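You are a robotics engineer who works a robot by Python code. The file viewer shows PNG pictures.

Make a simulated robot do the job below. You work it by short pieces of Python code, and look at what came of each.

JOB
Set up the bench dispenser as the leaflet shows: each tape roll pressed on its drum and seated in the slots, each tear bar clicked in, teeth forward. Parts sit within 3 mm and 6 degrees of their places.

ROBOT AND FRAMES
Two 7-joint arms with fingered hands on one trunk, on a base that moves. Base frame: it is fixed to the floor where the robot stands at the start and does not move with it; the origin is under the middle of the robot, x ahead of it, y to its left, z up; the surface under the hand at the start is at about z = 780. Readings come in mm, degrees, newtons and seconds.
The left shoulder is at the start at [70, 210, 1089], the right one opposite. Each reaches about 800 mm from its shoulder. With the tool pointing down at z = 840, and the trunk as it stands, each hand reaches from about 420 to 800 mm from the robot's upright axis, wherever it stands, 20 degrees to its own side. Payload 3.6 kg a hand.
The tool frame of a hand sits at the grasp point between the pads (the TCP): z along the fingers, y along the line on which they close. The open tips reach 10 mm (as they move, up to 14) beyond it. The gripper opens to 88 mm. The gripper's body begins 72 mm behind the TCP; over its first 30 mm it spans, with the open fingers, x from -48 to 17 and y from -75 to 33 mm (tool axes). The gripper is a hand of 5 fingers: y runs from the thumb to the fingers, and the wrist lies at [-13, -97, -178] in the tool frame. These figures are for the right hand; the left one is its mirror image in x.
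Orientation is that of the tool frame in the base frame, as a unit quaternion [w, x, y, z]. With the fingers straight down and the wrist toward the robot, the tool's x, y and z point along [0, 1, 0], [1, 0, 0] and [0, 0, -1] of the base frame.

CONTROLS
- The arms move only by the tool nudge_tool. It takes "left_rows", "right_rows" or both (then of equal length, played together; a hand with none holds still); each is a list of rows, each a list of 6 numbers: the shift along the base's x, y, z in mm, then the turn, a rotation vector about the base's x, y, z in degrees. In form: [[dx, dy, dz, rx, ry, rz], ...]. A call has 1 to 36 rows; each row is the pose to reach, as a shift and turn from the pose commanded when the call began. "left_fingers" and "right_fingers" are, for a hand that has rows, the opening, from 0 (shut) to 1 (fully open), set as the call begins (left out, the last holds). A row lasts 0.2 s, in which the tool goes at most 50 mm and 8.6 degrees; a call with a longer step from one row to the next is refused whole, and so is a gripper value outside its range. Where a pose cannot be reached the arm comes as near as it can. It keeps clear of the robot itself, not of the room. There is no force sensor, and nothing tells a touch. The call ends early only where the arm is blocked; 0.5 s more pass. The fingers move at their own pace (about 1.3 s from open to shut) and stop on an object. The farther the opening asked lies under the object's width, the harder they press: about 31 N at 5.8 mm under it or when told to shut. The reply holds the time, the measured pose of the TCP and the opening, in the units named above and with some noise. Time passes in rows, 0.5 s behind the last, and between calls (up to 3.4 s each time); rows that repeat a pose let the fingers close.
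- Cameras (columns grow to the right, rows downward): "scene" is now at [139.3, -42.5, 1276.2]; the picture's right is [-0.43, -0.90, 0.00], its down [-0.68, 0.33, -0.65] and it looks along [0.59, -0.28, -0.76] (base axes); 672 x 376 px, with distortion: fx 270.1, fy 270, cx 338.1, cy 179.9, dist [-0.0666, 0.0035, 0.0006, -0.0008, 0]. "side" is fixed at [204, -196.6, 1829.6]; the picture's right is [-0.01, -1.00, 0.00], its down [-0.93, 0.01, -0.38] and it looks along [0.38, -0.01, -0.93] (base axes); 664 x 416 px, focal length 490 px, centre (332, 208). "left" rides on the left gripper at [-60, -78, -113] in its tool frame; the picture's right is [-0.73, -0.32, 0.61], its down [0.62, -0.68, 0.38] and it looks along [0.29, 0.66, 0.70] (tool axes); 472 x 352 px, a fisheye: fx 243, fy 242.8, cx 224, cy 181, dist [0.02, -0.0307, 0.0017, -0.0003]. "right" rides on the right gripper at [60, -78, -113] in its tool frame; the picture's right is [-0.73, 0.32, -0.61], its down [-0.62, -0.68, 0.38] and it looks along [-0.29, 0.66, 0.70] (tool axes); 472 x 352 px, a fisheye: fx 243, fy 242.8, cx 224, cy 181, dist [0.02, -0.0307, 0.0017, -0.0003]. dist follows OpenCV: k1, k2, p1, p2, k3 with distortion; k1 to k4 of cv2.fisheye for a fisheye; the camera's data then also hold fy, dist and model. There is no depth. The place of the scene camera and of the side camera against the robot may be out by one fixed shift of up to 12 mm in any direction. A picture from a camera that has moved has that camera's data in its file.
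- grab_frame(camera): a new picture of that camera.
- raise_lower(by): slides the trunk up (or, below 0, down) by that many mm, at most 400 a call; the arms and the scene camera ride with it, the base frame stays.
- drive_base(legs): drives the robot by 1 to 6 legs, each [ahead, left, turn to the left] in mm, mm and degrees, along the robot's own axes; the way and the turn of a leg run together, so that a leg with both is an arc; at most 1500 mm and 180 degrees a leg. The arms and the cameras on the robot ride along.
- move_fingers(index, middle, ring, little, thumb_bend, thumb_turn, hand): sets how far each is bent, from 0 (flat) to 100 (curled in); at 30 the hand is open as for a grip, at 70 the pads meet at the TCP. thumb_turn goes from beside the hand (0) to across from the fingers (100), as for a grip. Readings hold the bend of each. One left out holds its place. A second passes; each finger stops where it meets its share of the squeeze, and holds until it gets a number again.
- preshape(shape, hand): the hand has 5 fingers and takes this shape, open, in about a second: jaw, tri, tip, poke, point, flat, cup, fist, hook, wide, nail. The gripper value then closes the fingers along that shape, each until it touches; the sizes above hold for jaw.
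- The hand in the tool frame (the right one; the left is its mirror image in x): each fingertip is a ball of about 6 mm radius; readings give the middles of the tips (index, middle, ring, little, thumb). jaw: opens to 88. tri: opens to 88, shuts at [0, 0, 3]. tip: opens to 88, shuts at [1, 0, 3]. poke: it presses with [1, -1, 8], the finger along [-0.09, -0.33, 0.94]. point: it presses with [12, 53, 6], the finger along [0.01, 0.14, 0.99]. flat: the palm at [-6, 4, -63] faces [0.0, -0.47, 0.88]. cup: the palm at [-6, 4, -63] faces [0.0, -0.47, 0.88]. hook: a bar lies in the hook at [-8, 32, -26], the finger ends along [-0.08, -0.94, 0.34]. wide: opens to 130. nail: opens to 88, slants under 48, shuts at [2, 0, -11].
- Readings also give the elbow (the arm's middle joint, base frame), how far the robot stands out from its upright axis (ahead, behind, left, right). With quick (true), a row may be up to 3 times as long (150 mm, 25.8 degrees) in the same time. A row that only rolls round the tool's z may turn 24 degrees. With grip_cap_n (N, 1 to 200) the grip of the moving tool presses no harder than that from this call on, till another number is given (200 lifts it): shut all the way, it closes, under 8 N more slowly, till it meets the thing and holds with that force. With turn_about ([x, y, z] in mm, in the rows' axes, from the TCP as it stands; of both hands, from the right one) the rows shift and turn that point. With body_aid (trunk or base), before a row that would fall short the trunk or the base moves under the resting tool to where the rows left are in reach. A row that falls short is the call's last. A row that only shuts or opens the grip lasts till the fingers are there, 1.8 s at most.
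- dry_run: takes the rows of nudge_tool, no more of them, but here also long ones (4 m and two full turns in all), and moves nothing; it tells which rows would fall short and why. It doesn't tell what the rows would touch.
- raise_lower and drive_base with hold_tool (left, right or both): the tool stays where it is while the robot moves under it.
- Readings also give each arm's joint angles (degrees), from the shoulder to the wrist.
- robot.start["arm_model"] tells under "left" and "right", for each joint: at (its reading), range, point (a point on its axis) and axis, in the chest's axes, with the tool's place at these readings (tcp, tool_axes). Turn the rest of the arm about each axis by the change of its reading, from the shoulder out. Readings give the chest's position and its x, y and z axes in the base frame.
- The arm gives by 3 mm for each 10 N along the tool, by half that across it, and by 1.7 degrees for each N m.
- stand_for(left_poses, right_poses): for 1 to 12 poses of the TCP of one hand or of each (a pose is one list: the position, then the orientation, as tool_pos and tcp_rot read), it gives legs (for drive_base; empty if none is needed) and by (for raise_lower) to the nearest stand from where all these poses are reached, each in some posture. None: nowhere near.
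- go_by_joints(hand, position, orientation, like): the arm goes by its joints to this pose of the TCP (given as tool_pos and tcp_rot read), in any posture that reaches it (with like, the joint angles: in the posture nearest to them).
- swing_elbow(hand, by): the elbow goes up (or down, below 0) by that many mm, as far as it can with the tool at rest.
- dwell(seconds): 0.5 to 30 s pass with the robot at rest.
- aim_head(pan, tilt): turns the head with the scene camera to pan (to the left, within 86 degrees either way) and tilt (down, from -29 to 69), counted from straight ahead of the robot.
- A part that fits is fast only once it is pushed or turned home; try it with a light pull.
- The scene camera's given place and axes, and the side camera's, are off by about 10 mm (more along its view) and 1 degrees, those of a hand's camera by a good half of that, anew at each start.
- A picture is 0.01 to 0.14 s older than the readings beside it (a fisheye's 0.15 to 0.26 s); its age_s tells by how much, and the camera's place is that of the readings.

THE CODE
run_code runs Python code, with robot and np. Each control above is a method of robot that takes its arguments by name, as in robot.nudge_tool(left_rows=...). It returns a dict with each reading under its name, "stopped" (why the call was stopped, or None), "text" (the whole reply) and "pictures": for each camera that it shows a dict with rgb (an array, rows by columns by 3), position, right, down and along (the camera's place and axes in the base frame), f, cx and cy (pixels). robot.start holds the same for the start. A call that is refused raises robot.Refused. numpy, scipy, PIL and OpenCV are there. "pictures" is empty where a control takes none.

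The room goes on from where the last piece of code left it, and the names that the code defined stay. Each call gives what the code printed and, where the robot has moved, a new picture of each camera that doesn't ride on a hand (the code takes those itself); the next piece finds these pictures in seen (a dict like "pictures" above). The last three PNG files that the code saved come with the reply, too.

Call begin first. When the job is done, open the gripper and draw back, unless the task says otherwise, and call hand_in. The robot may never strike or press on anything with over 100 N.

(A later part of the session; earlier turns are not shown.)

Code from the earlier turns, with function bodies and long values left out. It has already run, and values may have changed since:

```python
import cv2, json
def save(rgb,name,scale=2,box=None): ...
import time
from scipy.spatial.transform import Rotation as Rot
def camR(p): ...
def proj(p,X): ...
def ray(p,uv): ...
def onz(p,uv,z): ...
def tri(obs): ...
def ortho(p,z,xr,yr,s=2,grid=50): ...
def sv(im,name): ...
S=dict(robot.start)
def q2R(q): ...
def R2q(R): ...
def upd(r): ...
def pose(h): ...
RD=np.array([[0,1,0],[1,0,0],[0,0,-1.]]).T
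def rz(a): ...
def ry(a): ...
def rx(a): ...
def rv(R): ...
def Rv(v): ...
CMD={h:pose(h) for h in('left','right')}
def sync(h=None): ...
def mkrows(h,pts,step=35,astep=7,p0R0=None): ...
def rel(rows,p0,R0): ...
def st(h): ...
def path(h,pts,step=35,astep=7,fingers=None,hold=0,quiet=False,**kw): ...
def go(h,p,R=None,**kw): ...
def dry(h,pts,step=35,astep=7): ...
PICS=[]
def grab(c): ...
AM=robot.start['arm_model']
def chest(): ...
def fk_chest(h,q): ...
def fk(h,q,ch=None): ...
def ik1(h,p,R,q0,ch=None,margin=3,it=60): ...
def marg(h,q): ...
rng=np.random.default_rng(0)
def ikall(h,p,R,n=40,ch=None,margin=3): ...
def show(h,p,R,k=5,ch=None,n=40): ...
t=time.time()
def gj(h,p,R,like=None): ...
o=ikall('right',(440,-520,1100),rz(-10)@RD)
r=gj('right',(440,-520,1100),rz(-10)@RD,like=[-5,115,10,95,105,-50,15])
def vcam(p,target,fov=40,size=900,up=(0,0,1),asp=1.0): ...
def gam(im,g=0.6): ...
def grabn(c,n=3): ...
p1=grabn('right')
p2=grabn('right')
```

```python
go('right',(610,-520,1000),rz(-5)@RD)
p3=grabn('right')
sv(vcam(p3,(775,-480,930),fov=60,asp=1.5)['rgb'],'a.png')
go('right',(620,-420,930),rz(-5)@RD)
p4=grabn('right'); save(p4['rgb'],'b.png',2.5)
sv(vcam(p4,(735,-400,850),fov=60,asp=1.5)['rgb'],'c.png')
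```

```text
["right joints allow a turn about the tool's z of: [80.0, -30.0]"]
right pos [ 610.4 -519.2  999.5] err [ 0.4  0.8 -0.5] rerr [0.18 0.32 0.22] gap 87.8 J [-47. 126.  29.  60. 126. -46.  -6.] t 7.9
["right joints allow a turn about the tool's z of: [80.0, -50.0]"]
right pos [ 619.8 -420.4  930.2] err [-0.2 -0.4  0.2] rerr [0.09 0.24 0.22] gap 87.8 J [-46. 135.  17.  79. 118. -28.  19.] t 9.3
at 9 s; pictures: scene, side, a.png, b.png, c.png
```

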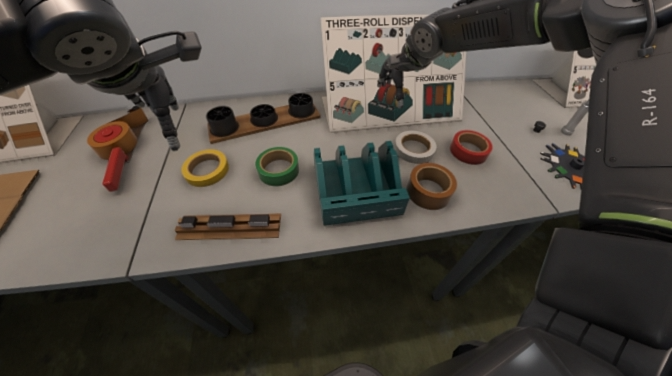

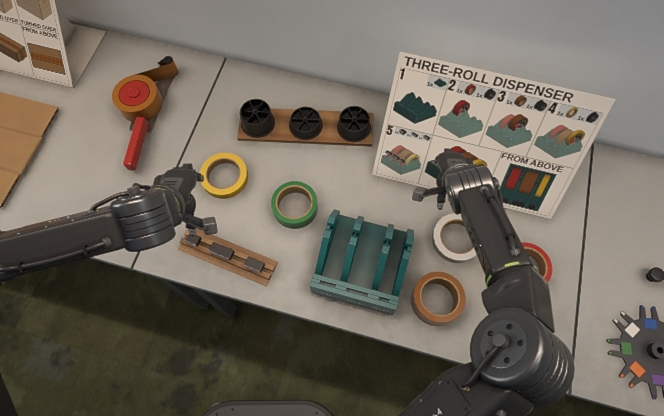

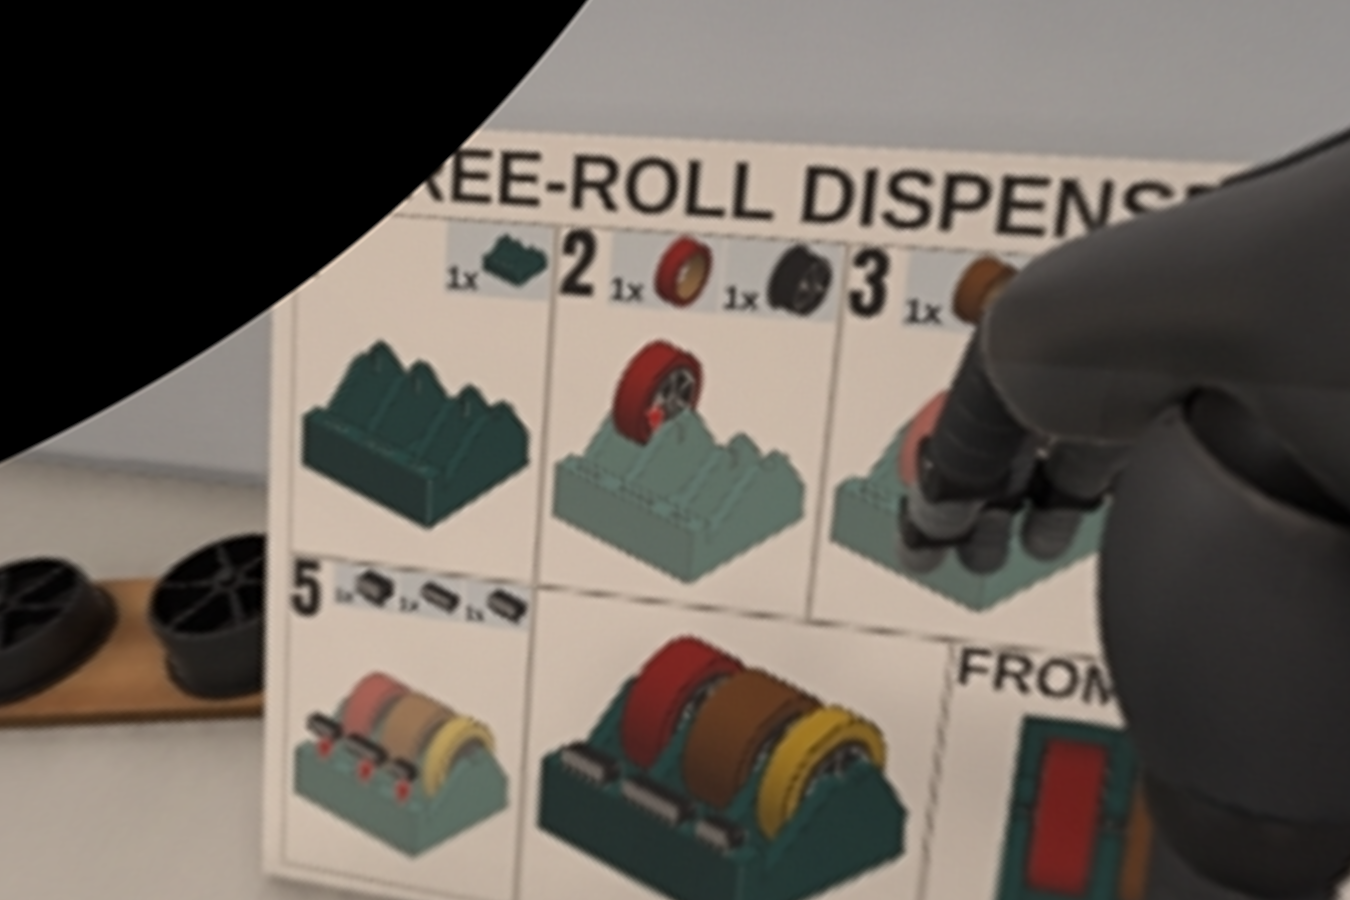

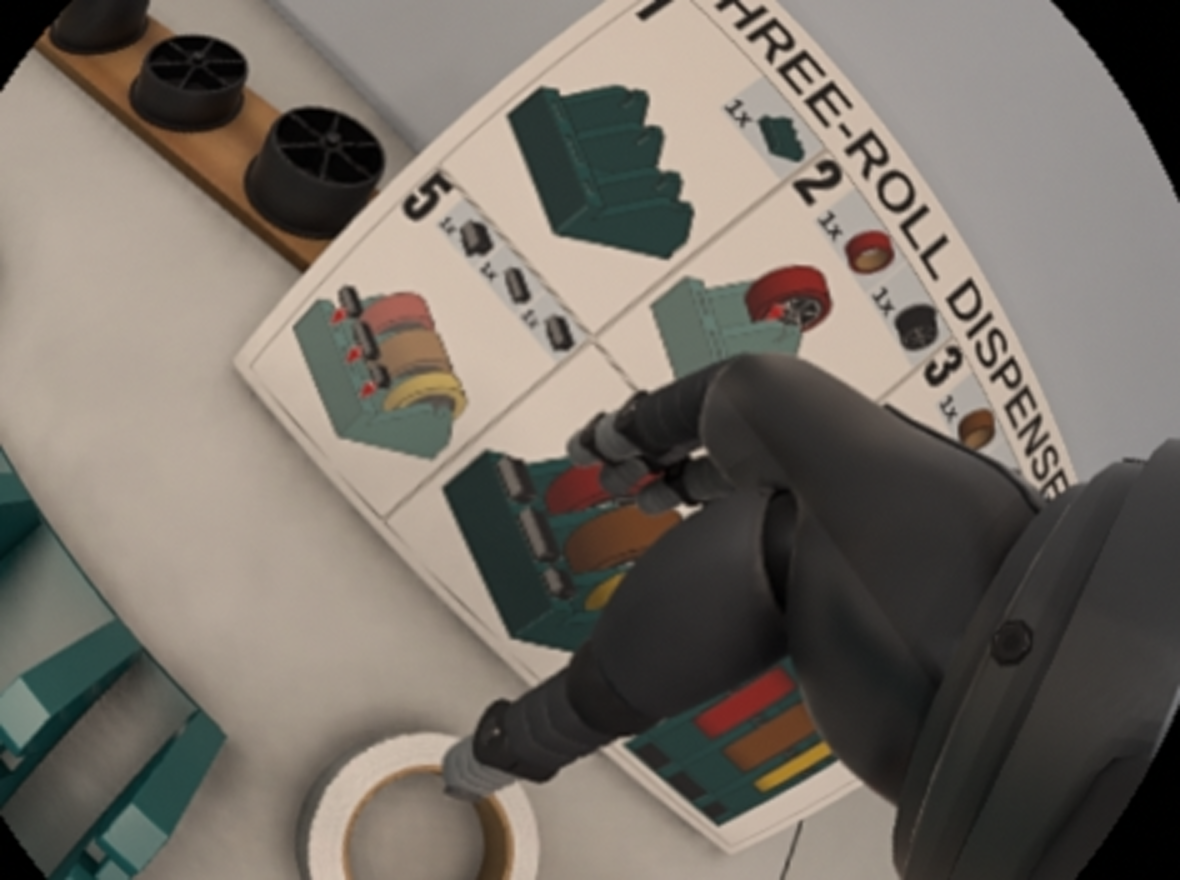

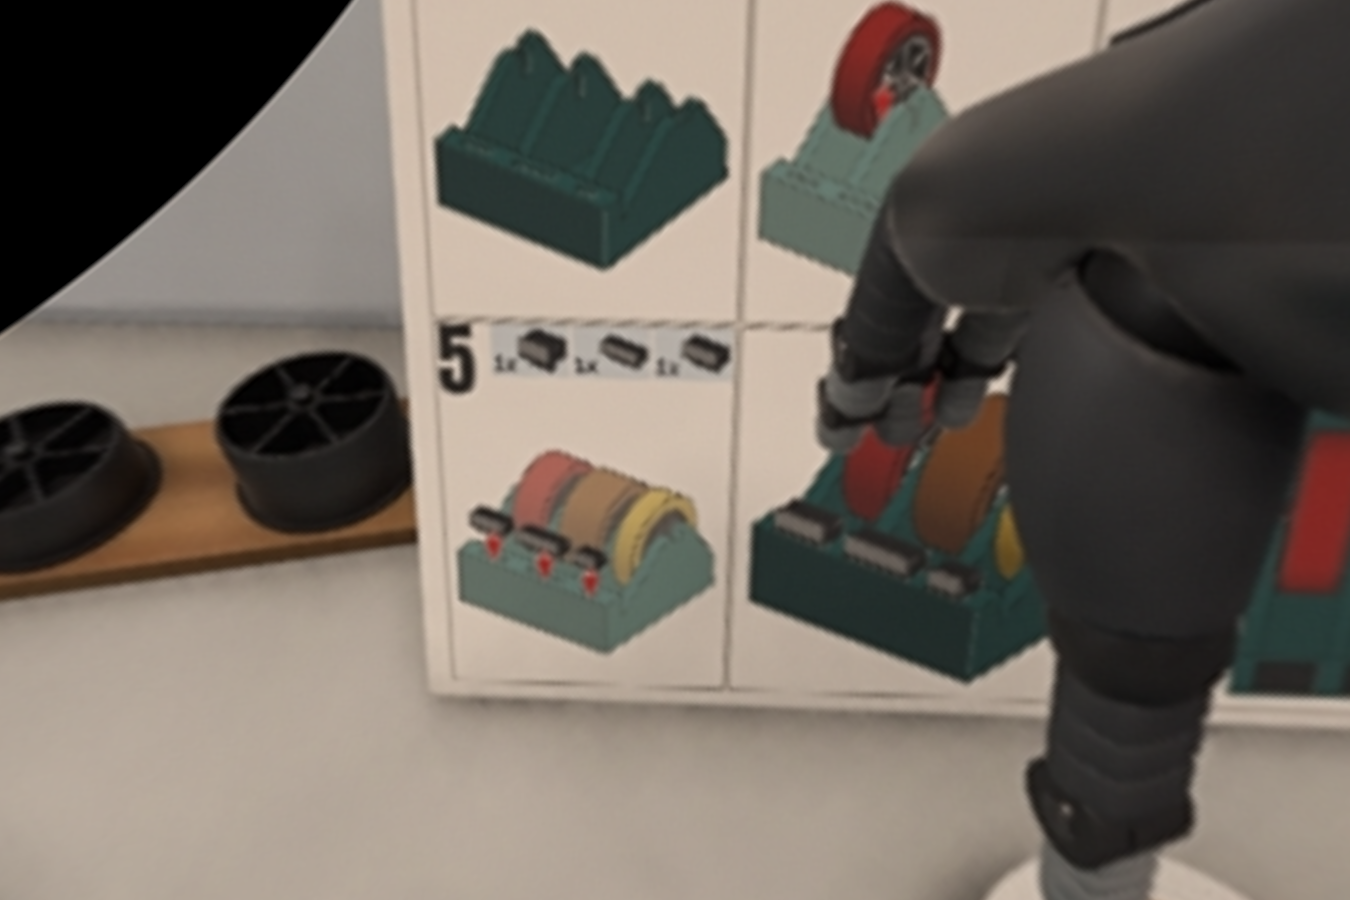

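```python
def chk(h,pts,verbose=True):
    rows=mkrows(h,pts,1e9,90)
    r=robot.dry_run(**{h+'_rows':rel(rows,*CMD[h])}); t=r['text'].split('\n')[0]
    if verbose: print(t)
    return 'fall short' not in t
def look(h,p,R,n=3,**kw):
    if not chk(h,[(p,R)],False):
        chk(h,[(p,R)]); return None
    go(h,p,R,hold=2,quiet=True,**kw); st(h); return grabn(h,n)
def sheet(ps,name,cols=3,s=1):
    ps=[p for p in ps if p is not None]
    ims=[cv2.resize(p['rgb'],None,fx=s,fy=s,interpolation=cv2.INTER_CUBIC) for p in ps]
    for im,p in zip(ims,ps): cv2.putText(im,str(p.get('id','')),(3,18),0,0.6,(0,255,255),2)
    while len(ims)%cols: ims.append(np.zeros_like(ims[0]))
    sv(np.vstack([np.hstack(ims[i:i+cols]) for i in range(0,len(ims),cols)]),name)
V=[]
for p,R in [((580,-440,980),rz(-35)@RD),((520,-400,980),rz(-45)@ry(15)@RD),((500,-380,960),rz(-10)@ry(15)@RD),((500,-480,960),rz(20)@RD),((520,-560,980),rz(35)@ry(-10)@RD),((520,-540,980),rz(10)@rx(20)@RD),((520,-520,960),rz(-10)@rx(-20)@RD),((540,-480,980),rz(-10)@ry(-20)@RD),((460,-400,960),rz(-25)@RD)]:
    V.append(look('right',p,R))
sheet(V,'a.png')
```

```text
right pos [ 581.2 -439.8  978.8] err [ 1.2  0.2 -1.2] rerr [ 0.26  0.   -0.08] gap 87.8 J [-34. 136.  13.  90.  93. -44.  68.] t 10.8
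right pos [ 519.1 -400.   977.8] err [-0.9  0.  -2.2] rerr [-0.17 -0.07  0.07] gap 87.8 J [-30. 132.  17.  96. 104. -61.  71.] t 12.0
right pos [ 499.9 -380.6  960.1] err [-0.1 -0.6  0.1] rerr [ 0.04  0.09 -0.32] gap 87.8 J [-28. 122.  20. 102. 102. -56.  38.] t 13.6
right pos [ 500.9 -479.7  958.2] err [ 0.9  0.3 -1.8] rerr [ 0.16  0.03 -0.05] gap 87.8 J [-24.  99.  24.  90. 110. -55. -21.] t 15.3
right pos [ 519.4 -560.4  978.1] err [-0.6 -0.4 -1.9] rerr [ 0.14  0.09 -0.02] gap 87.8 J [-47. 107.  37.  55. 150. -66. -70.] t 16.7
right pos [ 520.9 -540.1  979.4] err [ 0.9 -0.1 -0.6] rerr [-0.08  0.19  0.08] gap 87.8 J [-45. 112.  30.  55. 150. -65. -36.] t 18.3
right pos [ 518.4 -519.7  959.6] err [-1.6  0.3 -0.4] rerr [ 0.12 -0.18  0.15] gap 87.8 J [-22. 134.  -8.  98.  85. -29.  40.] t 20.4
right pos [ 540.2 -479.5  980.9] err [0.2 0.5 0.9] rerr [-0.14 -0.02  0.01] gap 87.8 J [ -5. 114. -10. 106.  57. -23.  63.] t 22.1
right pos [ 462.  -399.   960.6] err [2.  1.  0.6] rerr [ 0.16 -0.04  0.09] gap 87.8 J [ -6. 126.  -6. 122.  75. -44.  77.] t 23.5
at 23 s; pictures: scene, side, a.png
```

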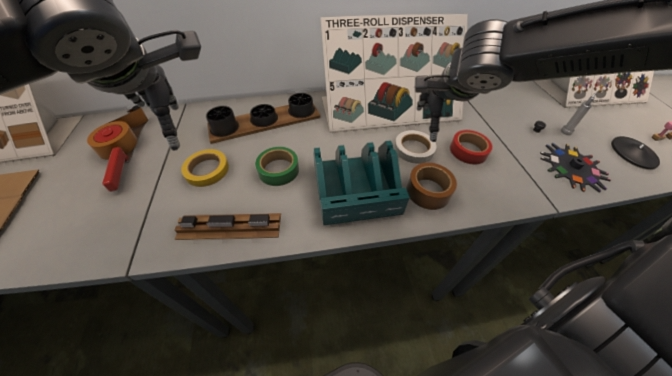

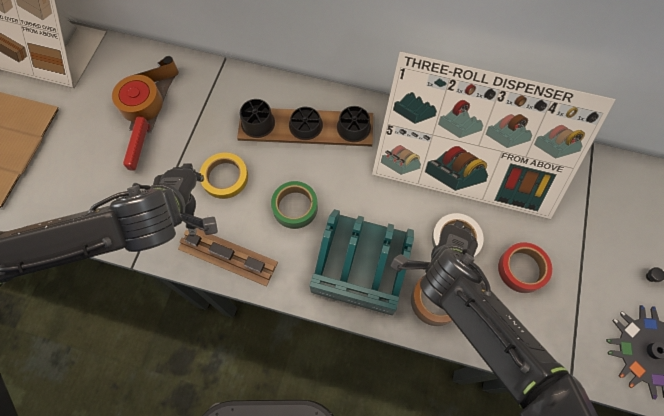

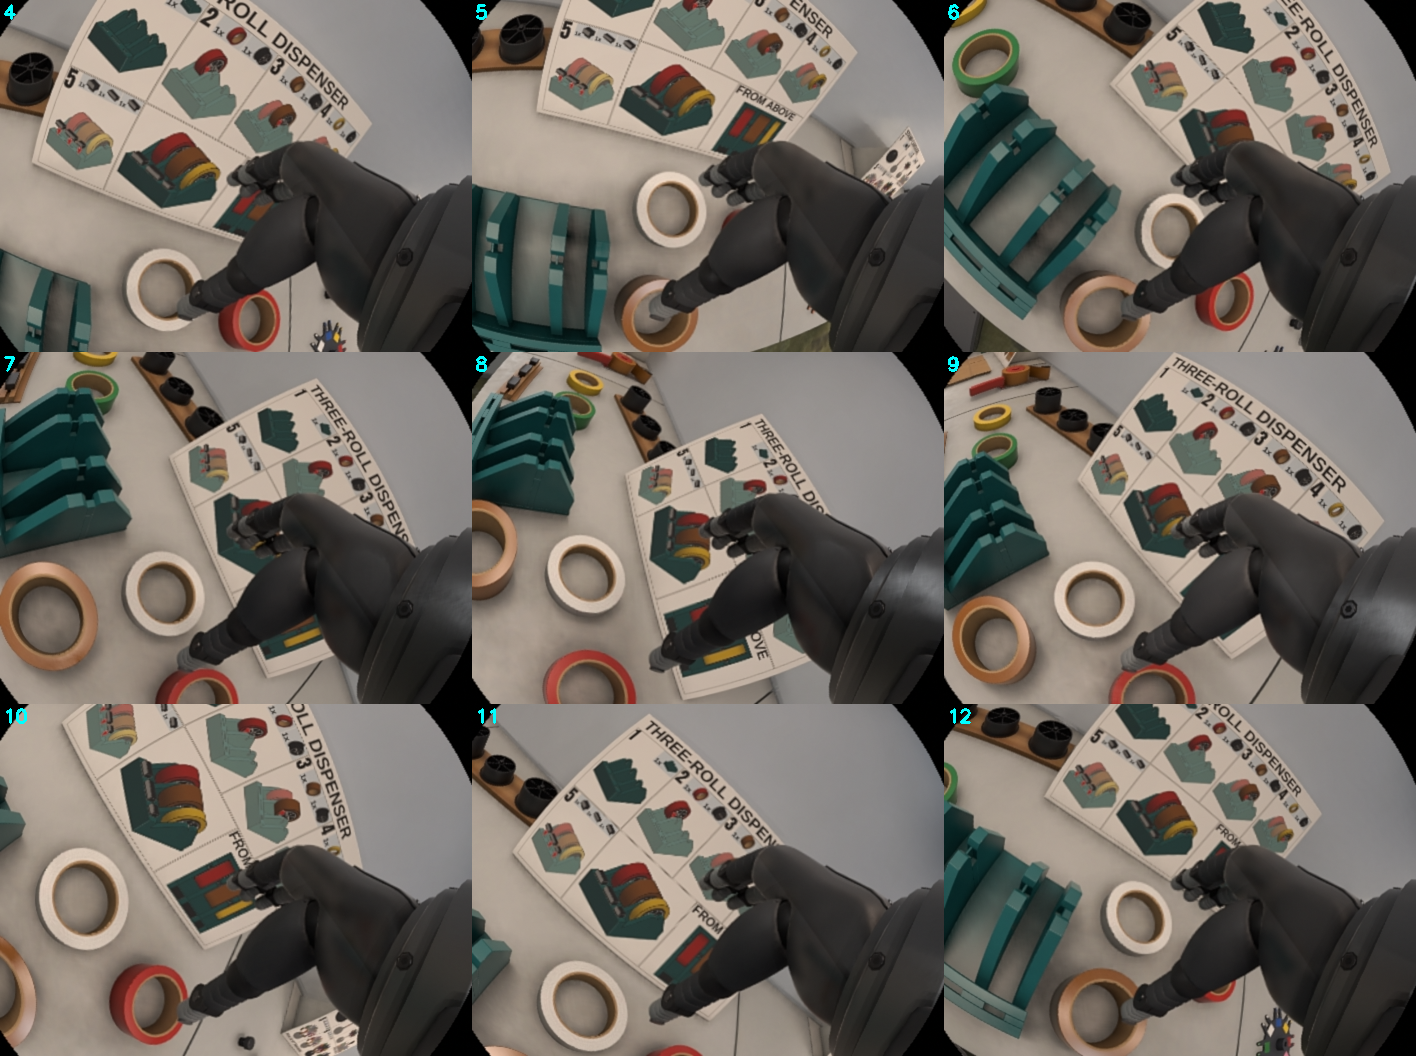

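```python
V2=[]
for p,R in [((470,-320,950),rz(-10)@ry(10)@RD),((520,-290,940),rz(0)@ry(25)@RD),((450,-300,940),rz(10)@ry(25)@RD),((560,-330,950),rz(30)@ry(20)@RD),((420,-350,930),rz(15)@RD),((480,-420,930),rz(45)@RD)]:
    V2.append(look('right',p,R))
sheet(V2,'a.png')
```

```text
right pos [ 470.3 -320.2  951. ] err [ 0.3 -0.2  1. ] rerr [0.05 0.18 0.14] gap 87.8 J [-20. 131.  10. 119.  94. -44.  58.] t 24.9
right pos [ 521.7 -288.8  939.4] err [ 1.7  1.2 -0.6] rerr [0.13 0.07 0.22] gap 87.8 J [-44. 137.  30.  95. 116. -56.  31.] t 26.3
right pos [ 449.1 -299.   939.4] err [-0.9  1.  -0.6] rerr [ 0.02  0.09 -0.12] gap 87.8 J [-32. 127.  25. 112. 109. -57.  28.] t 27.5
right pos [ 559.9 -328.8  949.9] err [-0.1  1.2 -0.1] rerr [-0.03  0.31  0.03] gap 87.8 J [-52. 133.  40.  81. 122. -59. -12.] t 29.1
right pos [ 421.7 -350.2  928.3] err [ 1.7 -0.2 -1.7] rerr [ 0.02 -0.16  0.11] gap 87.8 J [-16.  75.  28. 128.  75. -72.  17.] t 30.9
right pos [ 479.4 -417.8  930.7] err [-0.6  2.2  0.7] rerr [0.3  0.12 0.18] gap 87.8 J [-26. 102.  19.  94. 127. -54. -47.] t 32.6
at 33 s; pictures: scene, side, a.png
```

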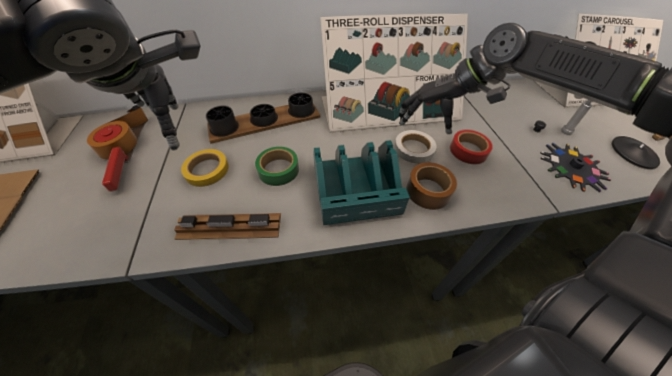

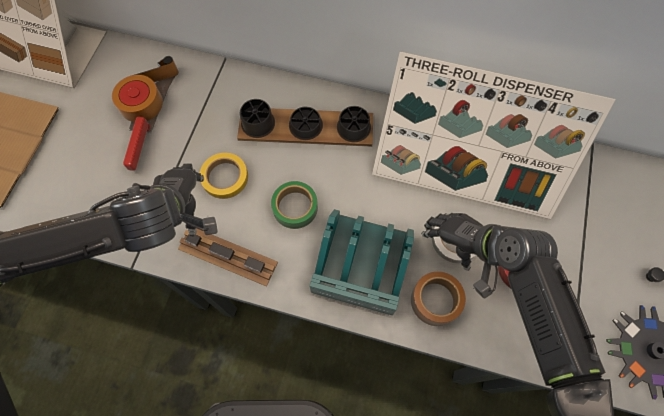

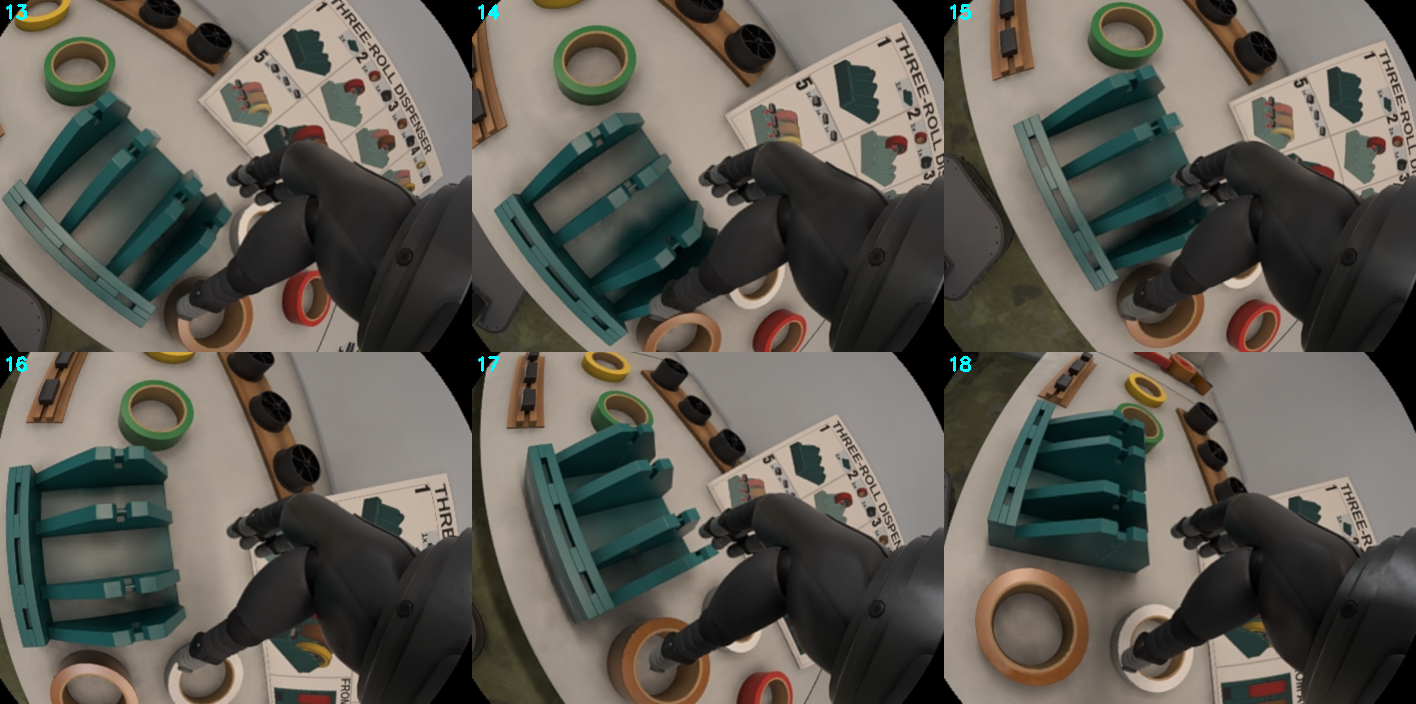

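```python
# static hand mask (jaw open) for right cam; left is mirrored about the centre
def handmask(cam):
    m=np.ones((352,472),np.uint8)
    poly=np.array([(221,172),(250,150),(295,135),(360,155),(420,188),(472,168),(472,352),(350,352),(335,325),(312,268),(230,318),(180,328),(170,305),(190,275),(225,255),(240,215),(228,195)],np.int32)
    if cam=='left': poly=np.array([(222,165),(180,130),(128,112),(60,130),(0,150),(0,352),(50,352),(45,318),(100,255),(165,288),(220,318),(258,328),(280,305),(255,270),(215,245),(192,200),(210,188)],np.int32)
    cv2.fillPoly(m,[poly],0)
    u,v=np.meshgrid(np.arange(472),np.arange(352)); m[np.hypot(u-224,v-181)>255]=0
    m[:3]=0;m[-3:]=0;m[:,:3]=0;m[:,-3:]=0
    return m
MASK={c:handmask(c) for c in('left','right')}
CAL={'left':np.zeros(6),'right':np.zeros(6),'side':np.zeros(6),'scene':np.zeros(6)}
def corr(p,c=None,extra=None):
    """apply mount correction: translation (camera axes), rotation (camera axes, deg)"""
    c=CAL[p['cam']] if c is None else c
    if extra is not None: c=c+extra
    p0=p.get('raw',p); R=camR(p0); q=dict(p0); q['raw']=p0
    q['position']=p0['position']+R.T@c[:3]; R2=Rv(c[3:]).T@R
    q['right'],q['down'],q['along']=R2; return q
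LO=np.array([715,-300,780.]); LU=np.array([600-715,-700+300,0.]); LU/=np.linalg.norm(LU)
LV=np.array([871-731,-343+301,1026-753.]); LV-=LU*(LV@LU); LV/=np.linalg.norm(LV)
def rect(p,O,U,Vv,ur,vr,s=1.0):
    u,v=np.meshgrid(np.arange(ur[0],ur[1],1/s),np.arange(vr[1],vr[0],-1/s))
    W=O+u[...,None]*U+v[...,None]*Vv; uv=proj(p,W).astype(np.float32)
    im=cv2.remap(p['rgb'],uv[...,0],uv[...,1],cv2.INTER_CUBIC)
    mk=MASK.get(p['cam'],np.ones(p['rgb'].shape[:2],np.uint8))
    m=cv2.remap(mk,uv[...,0],uv[...,1],cv2.INTER_NEAREST)
    return im,m,W,uv
ims=[rect(corr(PICS[i]),LO,LU,LV,(-20,440),(-20,310)) for i in range(12)]
sv(np.vstack([np.hstack([ims[r*3+c][0]*ims[r*3+c][1][...,None] for c in range(3)]) for r in range(4)]),'a.png')
```

```text
at 33 s; pictures: a.png
```

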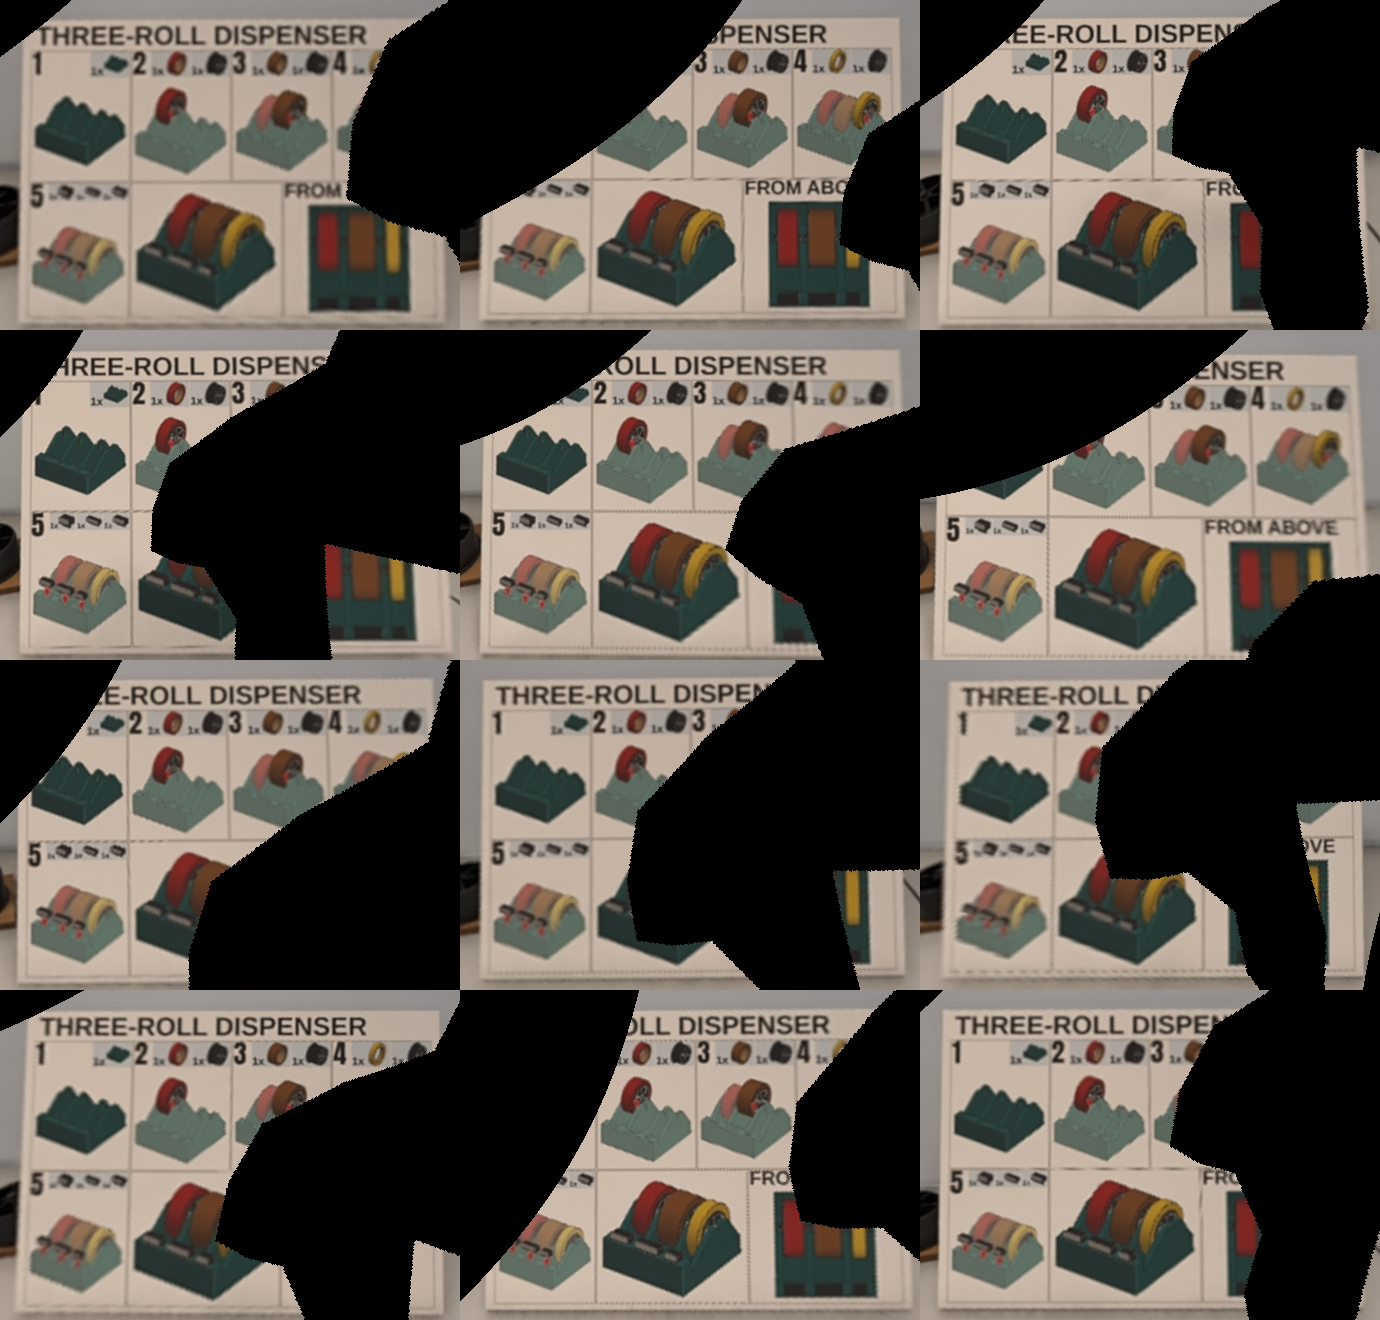

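```python
go('right',(400,-560,1020),rz(0)@RD)
show('left',(500,0,1000),rz(-25)@RD,6)
show('left',(560,-150,1000),rz(-45)@RD,6)
show('left',(520,40,830),rz(-22)@RD,6)
```

```text
["right joints allow a turn about the tool's z of: [20.0, -10.0]"]
right pos [ 399.1 -561.  1020.7] err [-0.9 -1.   0.7] rerr [0.   0.16 0.08] gap 87.8 J [-54.  79.  82.  96.  89. -81.  -5.] t 34.8
left [ 500    0 1000] 13 solutions
   [ 127.   25. -115.  110.   85.  -52.   65.] m 29 elbow [ 310.  315. 1250.]
   [ 140.   16. -132.  110.  -84.   35. -115.] m 15 elbow [ 277.  275. 1306.]
   [111.  29. -97. 110.  76. -66.  62.] m 15 elbow [ 335.  333. 1186.]
   [111.  29. -97. 110.  76. -67.  62.] m 14 elbow [ 335.  333. 1185.]
   [107.  29. -93. 110.  74. -70.  61.] m 11 elbow [ 340.  334. 1169.]
   [107.  29. -93. 110.  74. -70.  61.] m 11 elbow [ 340.  334. 1168.]
left [ 560 -150 1000] 28 solutions
   [ 109.    1. -100.   70.   94.  -54.   28.] m 24 elbow [ 363.  186. 1180.]
   [ 118.   -2. -115.   70.  111.  -43.   25.] m 21 elbow [ 345.  171. 1221.]
   [102.   1. -91.  70.  85. -60.  28.] m 21 elbow [ 370.  189. 1153.]
   [102.   1. -90.  70.  85. -60.  28.] m 21 elbow [ 370.  188. 1152.]
   [ 122.   -4. -121.   70.  119.  -40.   22.] m 19 elbow [ 336.  163. 1235.]
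   [ 99.   1. -86.  70.  81. -63.  28.] m 18 elbow [ 373.  188. 1139.]
left [520  40 830] 24 solutions
   [  99.   31. -115.  110.   51.  -52.   75.] m 29 elbow [ 346.  345. 1117.]
   [  92.   33. -107.  110. -130.   57. -110.] m 24 elbow [ 342.  354. 1087.]
   [  83.   35.  -96.  110. -132.   63. -116.] m 18 elbow [ 337.  360. 1052.]
   [ 81.  35. -94. 110.  47. -64.  63.] m 17 elbow [ 335.  361. 1042.]
   [ 78.  35. -90. 110.  46. -66.  61.] m 15 elbow [ 332.  361. 1029.]
   [  77.   35.  -89.  110. -134.   66. -120.] m 15 elbow [ 332.  361. 1028.]
at 35 s; pictures: scene, side
```

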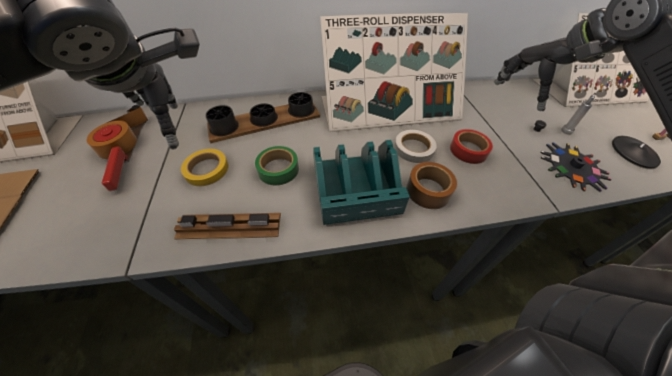

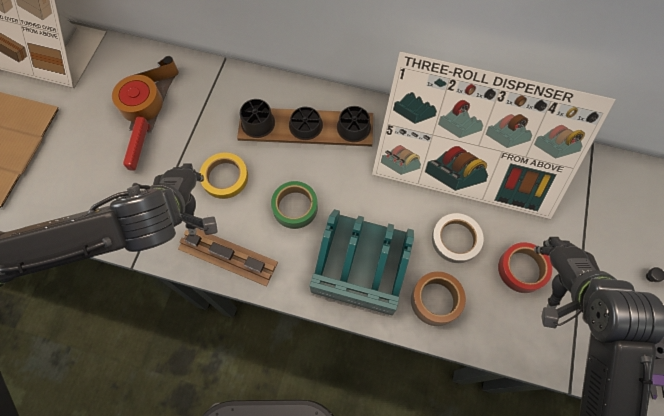

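```python
PS1=dict(seen['side']); PS1['cam']='side'; PC1=dict(seen['scene']); PC1['cam']='scene'
V3=[]
for p,R in [((560,-80,1000),rz(-35)@RD),((600,-200,980),rz(-50)@RD),((600,-260,970),rz(-65)@ry(-15)@RD),((620,-200,960),rz(-30)@ry(-20)@RD),((560,-240,960),rz(-45)@rx(-20)@RD),((560,-220,960),rz(-80)@RD),((540,-180,950),rz(-60)@ry(15)@RD),((600,-130,950),rz(-20)@rx(-15)@RD),((480,-180,950),rz(-50)@ry(10)@RD)]:
    V3.append(look('left',p,R))
sheet(V3,'a.png')
```

```text
left pos [559.3 -76.8 999.7] err [-0.7  3.2 -0.3] rerr [ 0.   -0.26  0.03] gap 87.5 J [108.  14. -98.  86.  83. -58.  43.] t 37.3
left pos [ 601.6 -196.4  981.5] err [1.6 3.6 1.5] rerr [0.07 0.15 0.13] gap 87.5 J [ 99. -14. -91.  42.  94. -58.   7.] t 38.7
left pos [ 599.7 -257.8  971.5] err [-0.3  2.2  1.5] rerr [-0.07  0.02  0.04] gap 87.5 J [ 91. -17. -82.  38.  96. -44. -15.] t 41.3
left pos [ 618.9 -198.5  960.8] err [-1.1  1.5  0.8] rerr [-0.1  -0.22  0.01] gap 87.5 J [ 94.  -4. -94.  68.  47. -50.  61.] t 43.2
left pos [ 557.6 -237.4  961.3] err [-2.4  2.6  1.3] rerr [-0.03 -0.07  0.02] gap 87.5 J [ 89. -12. -80.  48.  90. -56.  19.] t 45.0
left pos [ 558.7 -218.8  961.1] err [-1.3  1.2  1.1] rerr [-0.23 -0.02  0.1 ] gap 87.5 J [ 90. -16. -78.  38.  98. -64. -29.] t 46.8
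left pos [ 538.4 -177.9  950.7] err [-1.6  2.1  0.7] rerr [-0.1  -0.11 -0.08] gap 87.5 J [ 95. -12. -89.  50.  93. -71.   2.] t 48.1
left pos [ 598.  -127.7  948.5] err [-2.   2.3 -1.5] rerr [ 0.14 -0.02  0.04] gap 87.5 J [ 94.   6. -93.  72.  74. -54.  57.] t 50.8
left pos [ 480.8 -176.7  951. ] err [0.8 3.3 1. ] rerr [-0.13 -0.27  0.02] gap 87.5 J [ 99.  -3. -93.  79.  85. -66.  34.] t 52.5
at 53 s; pictures: scene, side, a.png
```

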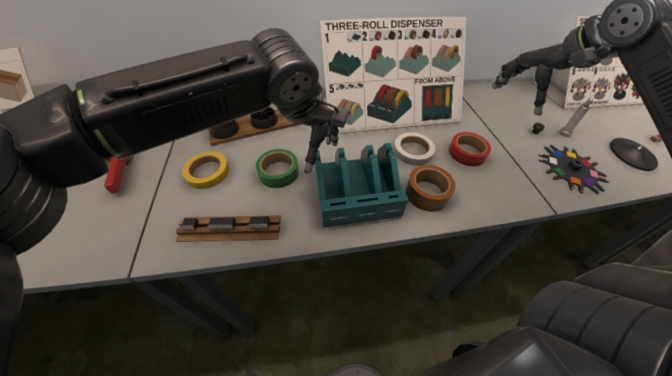

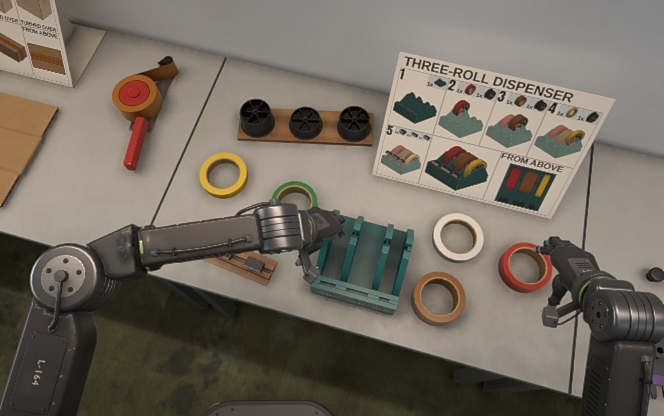

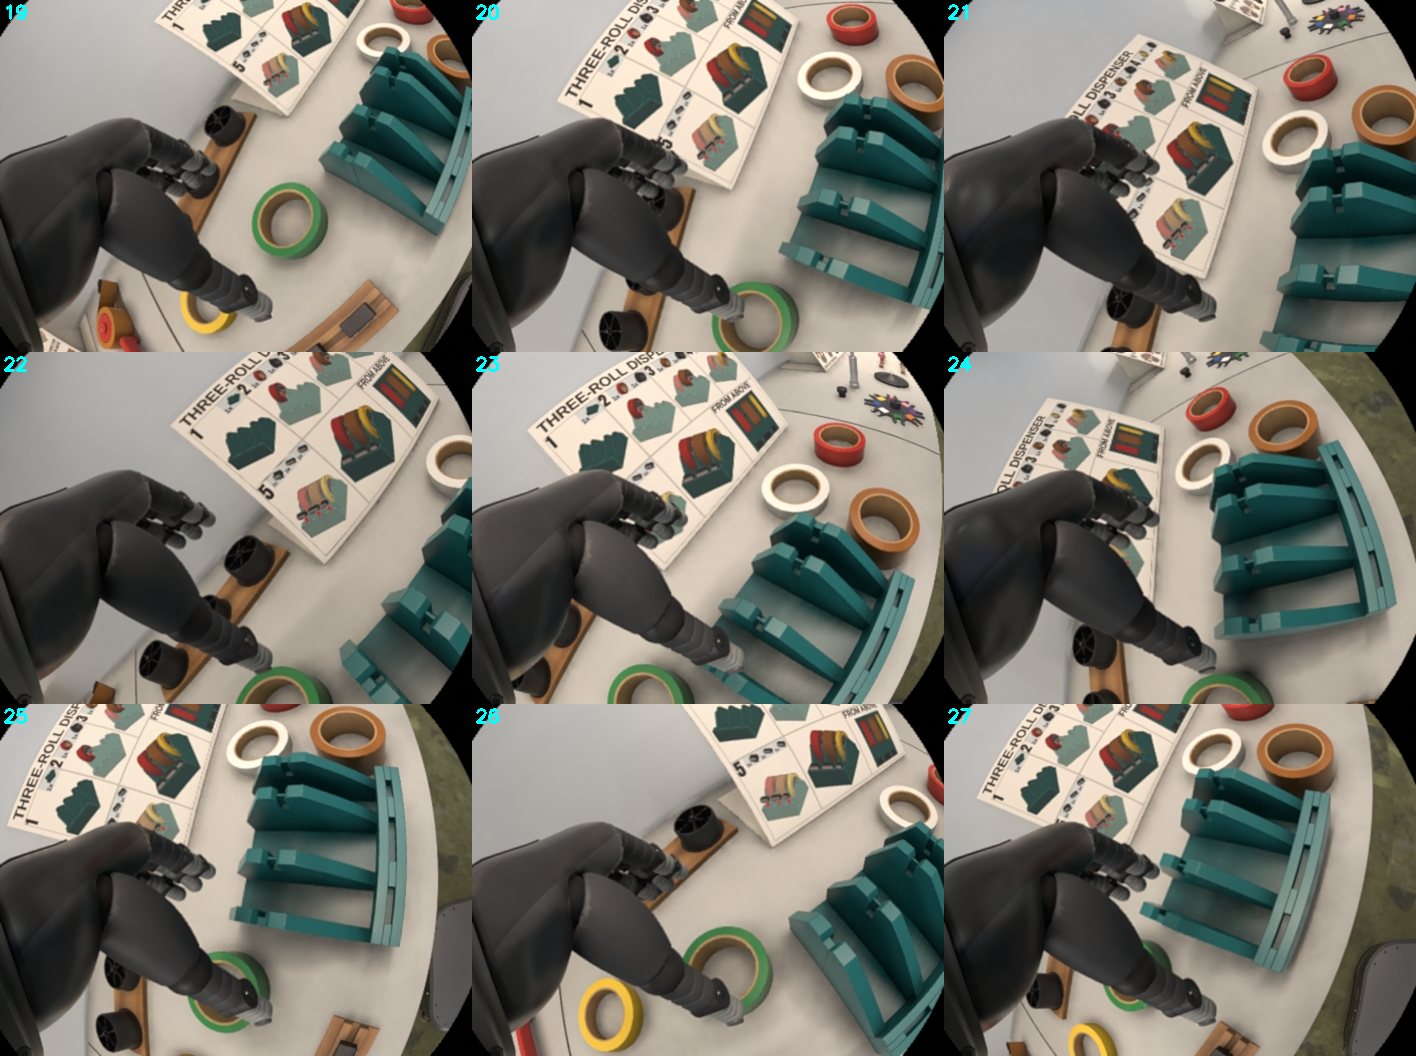

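```python
V4=[]
for p,R in [((560,20,930),rz(-30)@ry(10)@RD),((540,90,870),rz(-25)@ry(20)@RD),((470,110,860),rz(-25)@RD),((500,40,860),rz(-25)@ry(10)@RD),((720,0,930),rz(-15)@ry(-15)@RD),((680,-50,930),rz(-15)@ry(-15)@RD)]:
    V4.append(look('left',p,R))
sheet(V4,'a.png')
```

```text
left pos [559.4  20.9 929.3] err [-0.6  0.9 -0.7] rerr [ 0.08 -0.03 -0.03] gap 87.5 J [ 98.  26. -97.  91.  81. -65.  39.] t 54.6
left pos [540.6  92.7 867.7] err [ 0.6  2.7 -2.3] rerr [ 0.23 -0.02 -0.02] gap 87.5 J [  94.   32. -101.   92.   83.  -67.   37.] t 55.8
left pos [471.1 112.9 861.3] err [1.1 2.9 1.3] rerr [ 0.03 -0.25 -0.16] gap 87.5 J [  92.   52. -104.  126.   50.  -57.   62.] t 57.0
left pos [499.8  41.9 862.7] err [-0.2  1.9  2.7] rerr [ 0.01 -0.36 -0.25] gap 87.5 J [  93.   33. -101.  108.   66.  -64.   57.] t 58.4
left pos [719.1   2.3 931.4] err [-0.9  2.3  1.4] rerr [ 0.17 -0.1  -0.06] gap 87.5 J [ 90.  14. -95.  64.  54. -46.  52.] t 60.5
left pos [681.6 -48.3 928.6] err [ 1.6  1.7 -1.4] rerr [-0.01 -0.24 -0.07] gap 87.5 J [ 91.  11. -96.  71.  47. -52.  64.] t 61.5
at 61 s; pictures: scene, side, a.png
```

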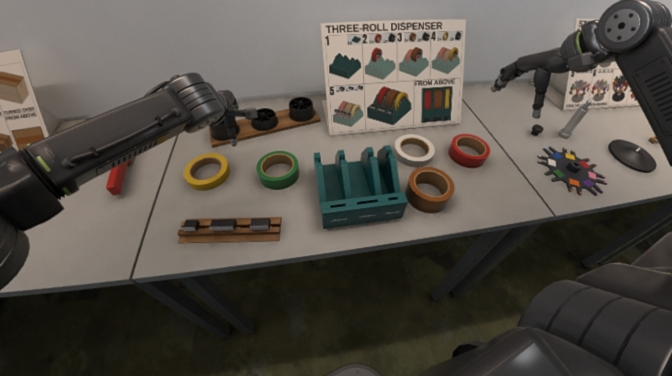

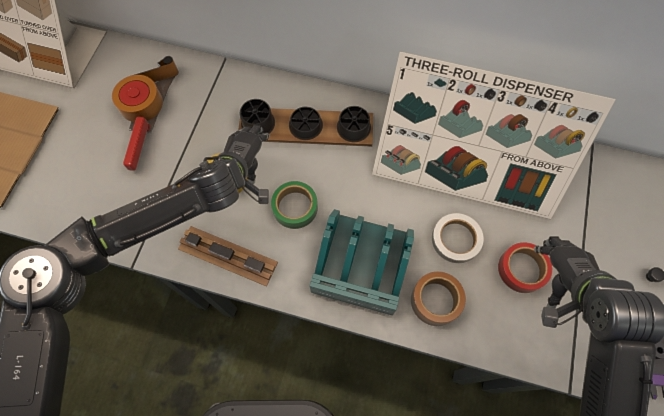

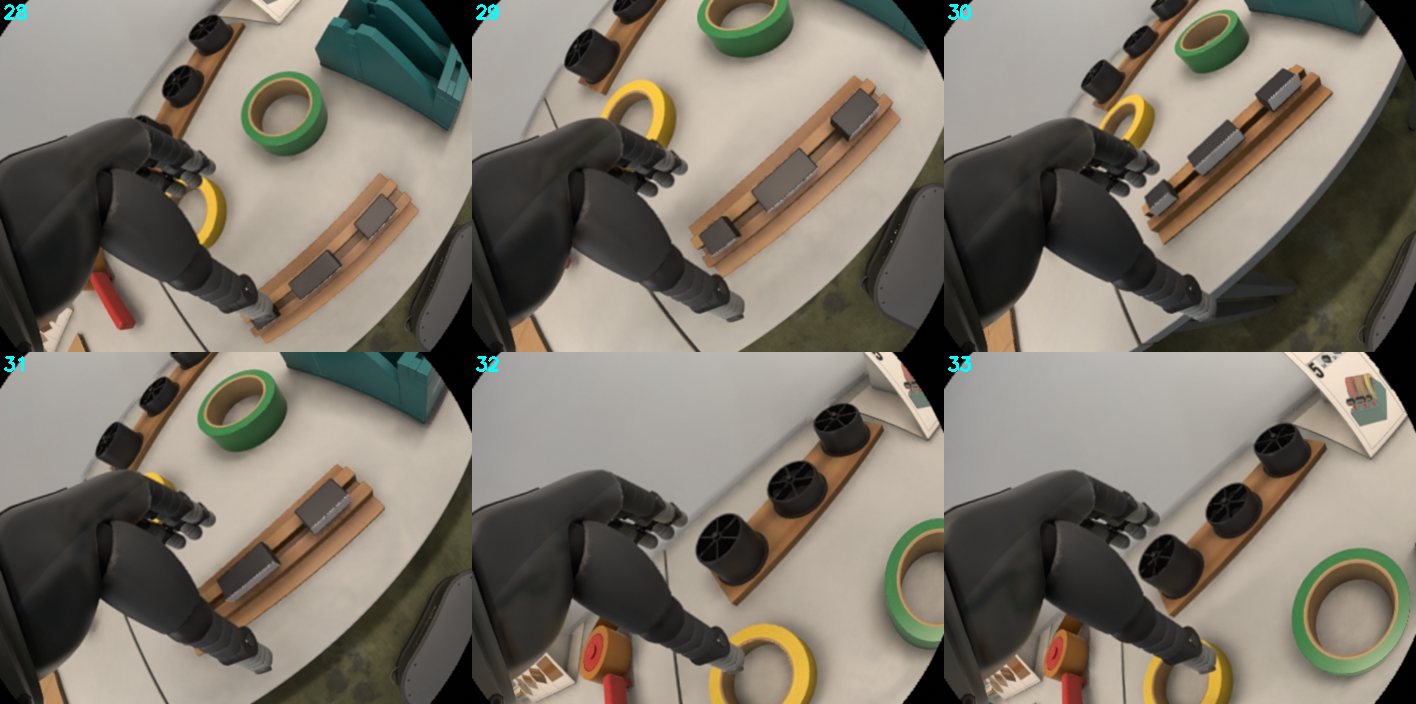

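```python
def gray(im): return cv2.cvtColor(im,cv2.COLOR_RGB2GRAY).astype(np.float32)
def subpix(res):
    _,mx,_,(x,y)=cv2.minMaxLoc(res)
    if x in(0,res.shape[1]-1) or y in(0,res.shape[0]-1): return None
    dx=0.5*(res[y,x-1]-res[y,x+1])/(res[y,x-1]-2*res[y,x]+res[y,x+1]); dy=0.5*(res[y-1,x]-res[y+1,x])/(res[y-1,x]-2*res[y,x]+res[y+1,x])
    return x+dx,y+dy,mx
UR,VR=(-20,440),(-20,310)
def matches(views,ref,refm,feat,hw=12,sr=14,thr=0.85):
    obs=[]
    for k,p in enumerate(views):
        im,m,W,uv=rect(p,LO,LU,LV,UR,VR); g=gray(im)
        for j,(x,y) in enumerate(feat):
            if y-hw-sr<0 or x-hw-sr<0 or y+hw+sr>=g.shape[0] or x+hw+sr>=g.shape[1]: continue
            res=cv2.matchTemplate(g[y-hw-sr:y+hw+sr+1,x-hw-sr:x+hw+sr+1],ref[y-hw:y+hw+1,x-hw:x+hw+1],cv2.TM_CCOEFF_NORMED)
            s=subpix(res)
            if s is None or s[2]<thr: continue
            xx,yy=x+s[0]-sr,y+s[1]-sr; xi,yi=int(round(xx)),int(round(yy))
            if not m[yi-hw:yi+hw+1,xi-hw:xi+hw+1].all(): continue
            X=LO+(UR[0]+xx)*LU+(VR[1]-yy)*LV
            obs.append((k,j,proj(p,X)))
    return obs
im,m,W,uv=rect(corr(PICS[9]),LO,LU,LV,UR,VR); ref=gray(im); refm=m.copy()
mm=cv2.erode(refm,np.ones((27,27),np.uint8)); mm[:32]=0; mm[-26:]=0; mm[:,:30]=0; mm[:,-30:]=0
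feat=cv2.goodFeaturesToTrack(ref,100,0.02,14,mask=mm,blockSize=9).reshape(-1,2).astype(int); print(len(feat))
ids=list(range(0,28))
obs=matches([corr(PICS[i]) for i in ids],ref,refm,feat); print(len(obs),np.bincount([o[0] for o in obs]))
from scipy.sparse import lil_matrix
def BA(ids,obs,X0,sp=0.4,sr_=0.12,spx=0.25):
    nv=len(ids); nP=len(X0); ks=np.array([o[0] for o in obs]); js=np.array([o[1] for o in obs]); UV=np.array([o[2] for o in obs])
    sel=[np.where(ks==k)[0] for k in range(nv)]
    def unpack(x): return {'left':x[:6],'right':x[6:12]},x[12:12+6*nv].reshape(nv,6),x[12+6*nv:].reshape(nP,3)
    def f(x):
        c,e,X=unpack(x); r=np.zeros((len(obs),2))
        for k,i in enumerate(ids):
            if len(sel[k]): r[sel[k]]=proj(corr(PICS[i],c[PICS[i]['cam']],e[k]),X[js[sel[k]]])-UV[sel[k]]
        r=r/spx; n=np.linalg.norm(r,axis=1,keepdims=True)+1e-9; r=r/n*np.sqrt(np.log1p((n/1.5)**2))*1.5
        return np.r_[r.ravel(),(e/np.array([sp]*3+[sr_]*3)).ravel(),x[:12]/np.array(([6]*3+[1]*3)*2),(X-X0).ravel()/50]
    x0=np.r_[CAL['left'],CAL['right'],np.zeros(6*nv),X0.ravel()]
    A=lil_matrix((len(f(x0)),len(x0)),dtype=int)
    for n,(k,j,_) in enumerate(obs):
        o=0 if PICS[ids[k]]['cam']=='left' else 6
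        A[2*n:2*n+2,o:o+6]=1; A[2*n:2*n+2,12+6*k:18+6*k]=1; A[2*n:2*n+2,12+6*nv+3*j:15+6*nv+3*j]=1
    b=2*len(obs)
    for i in range(6*nv): A[b+i,12+i]=1
    b+=6*nv
    for i in range(12): A[b+i,i]=1
    b+=12
    for i in range(3*nP): A[b+i,12+6*nv+i]=1
    from scipy.optimize._numdiff import approx_derivative,group_columns
    G=group_columns(A); x=x0.copy(); lam=1e-3
    for it in range(60):
        r=f(x); J=approx_derivative(f,x,sparsity=(A,G),abs_step=1e-4); H=(J.T@J).toarray(); g=J.T@r
        while True:
            d=-np.linalg.solve(H+lam*np.diag(np.diag(H))*1e-3,g)
            if (f(x+d)**2).sum()<(r**2).sum() or lam>1e6: break
            lam*=10
        x=x+d; lam/=5
        if np.abs(d).max()<2e-3: break
    c,e,X=unpack(x); cov=np.linalg.inv(H)
    print('it',it,'rms',np.sqrt((f(x)[:2*len(obs)]**2).mean())*spx,'sd',np.sqrt(np.diag(cov))[:12])
    return c,e,X
X0=np.array([LO+(UR[0]+x)*LU+(VR[1]-y)*LV for x,y in feat])
t=time.time(); c,e,X=BA(ids,obs,X0); print(c,time.time()-t); print(e.std(0))
```

```text
86
1194 [85 42 64 54 74 44 73 58 52 86 53 71 69 79 43 45  6 42  6  8 13 14 31  1  1 46  0 34]
it 23 rms 0.07968636167944304 sd [0.69 0.93 0.69 0.13 0.11 0.09 0.47 0.45 0.51 0.08 0.06 0.07]
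{'left': array([ 4.19,  4.16,  7.37,  0.55, -0.51,  0.25]), 'right': array([ 2.47, -4.18, -5.38,  0.6 ,  0.18,  0.4 ])} 1.9078431129455566
[0.33 0.32 0.47 0.18 0.15 0.21]
at 61 s; pictures: none, as the robot has not moved
```

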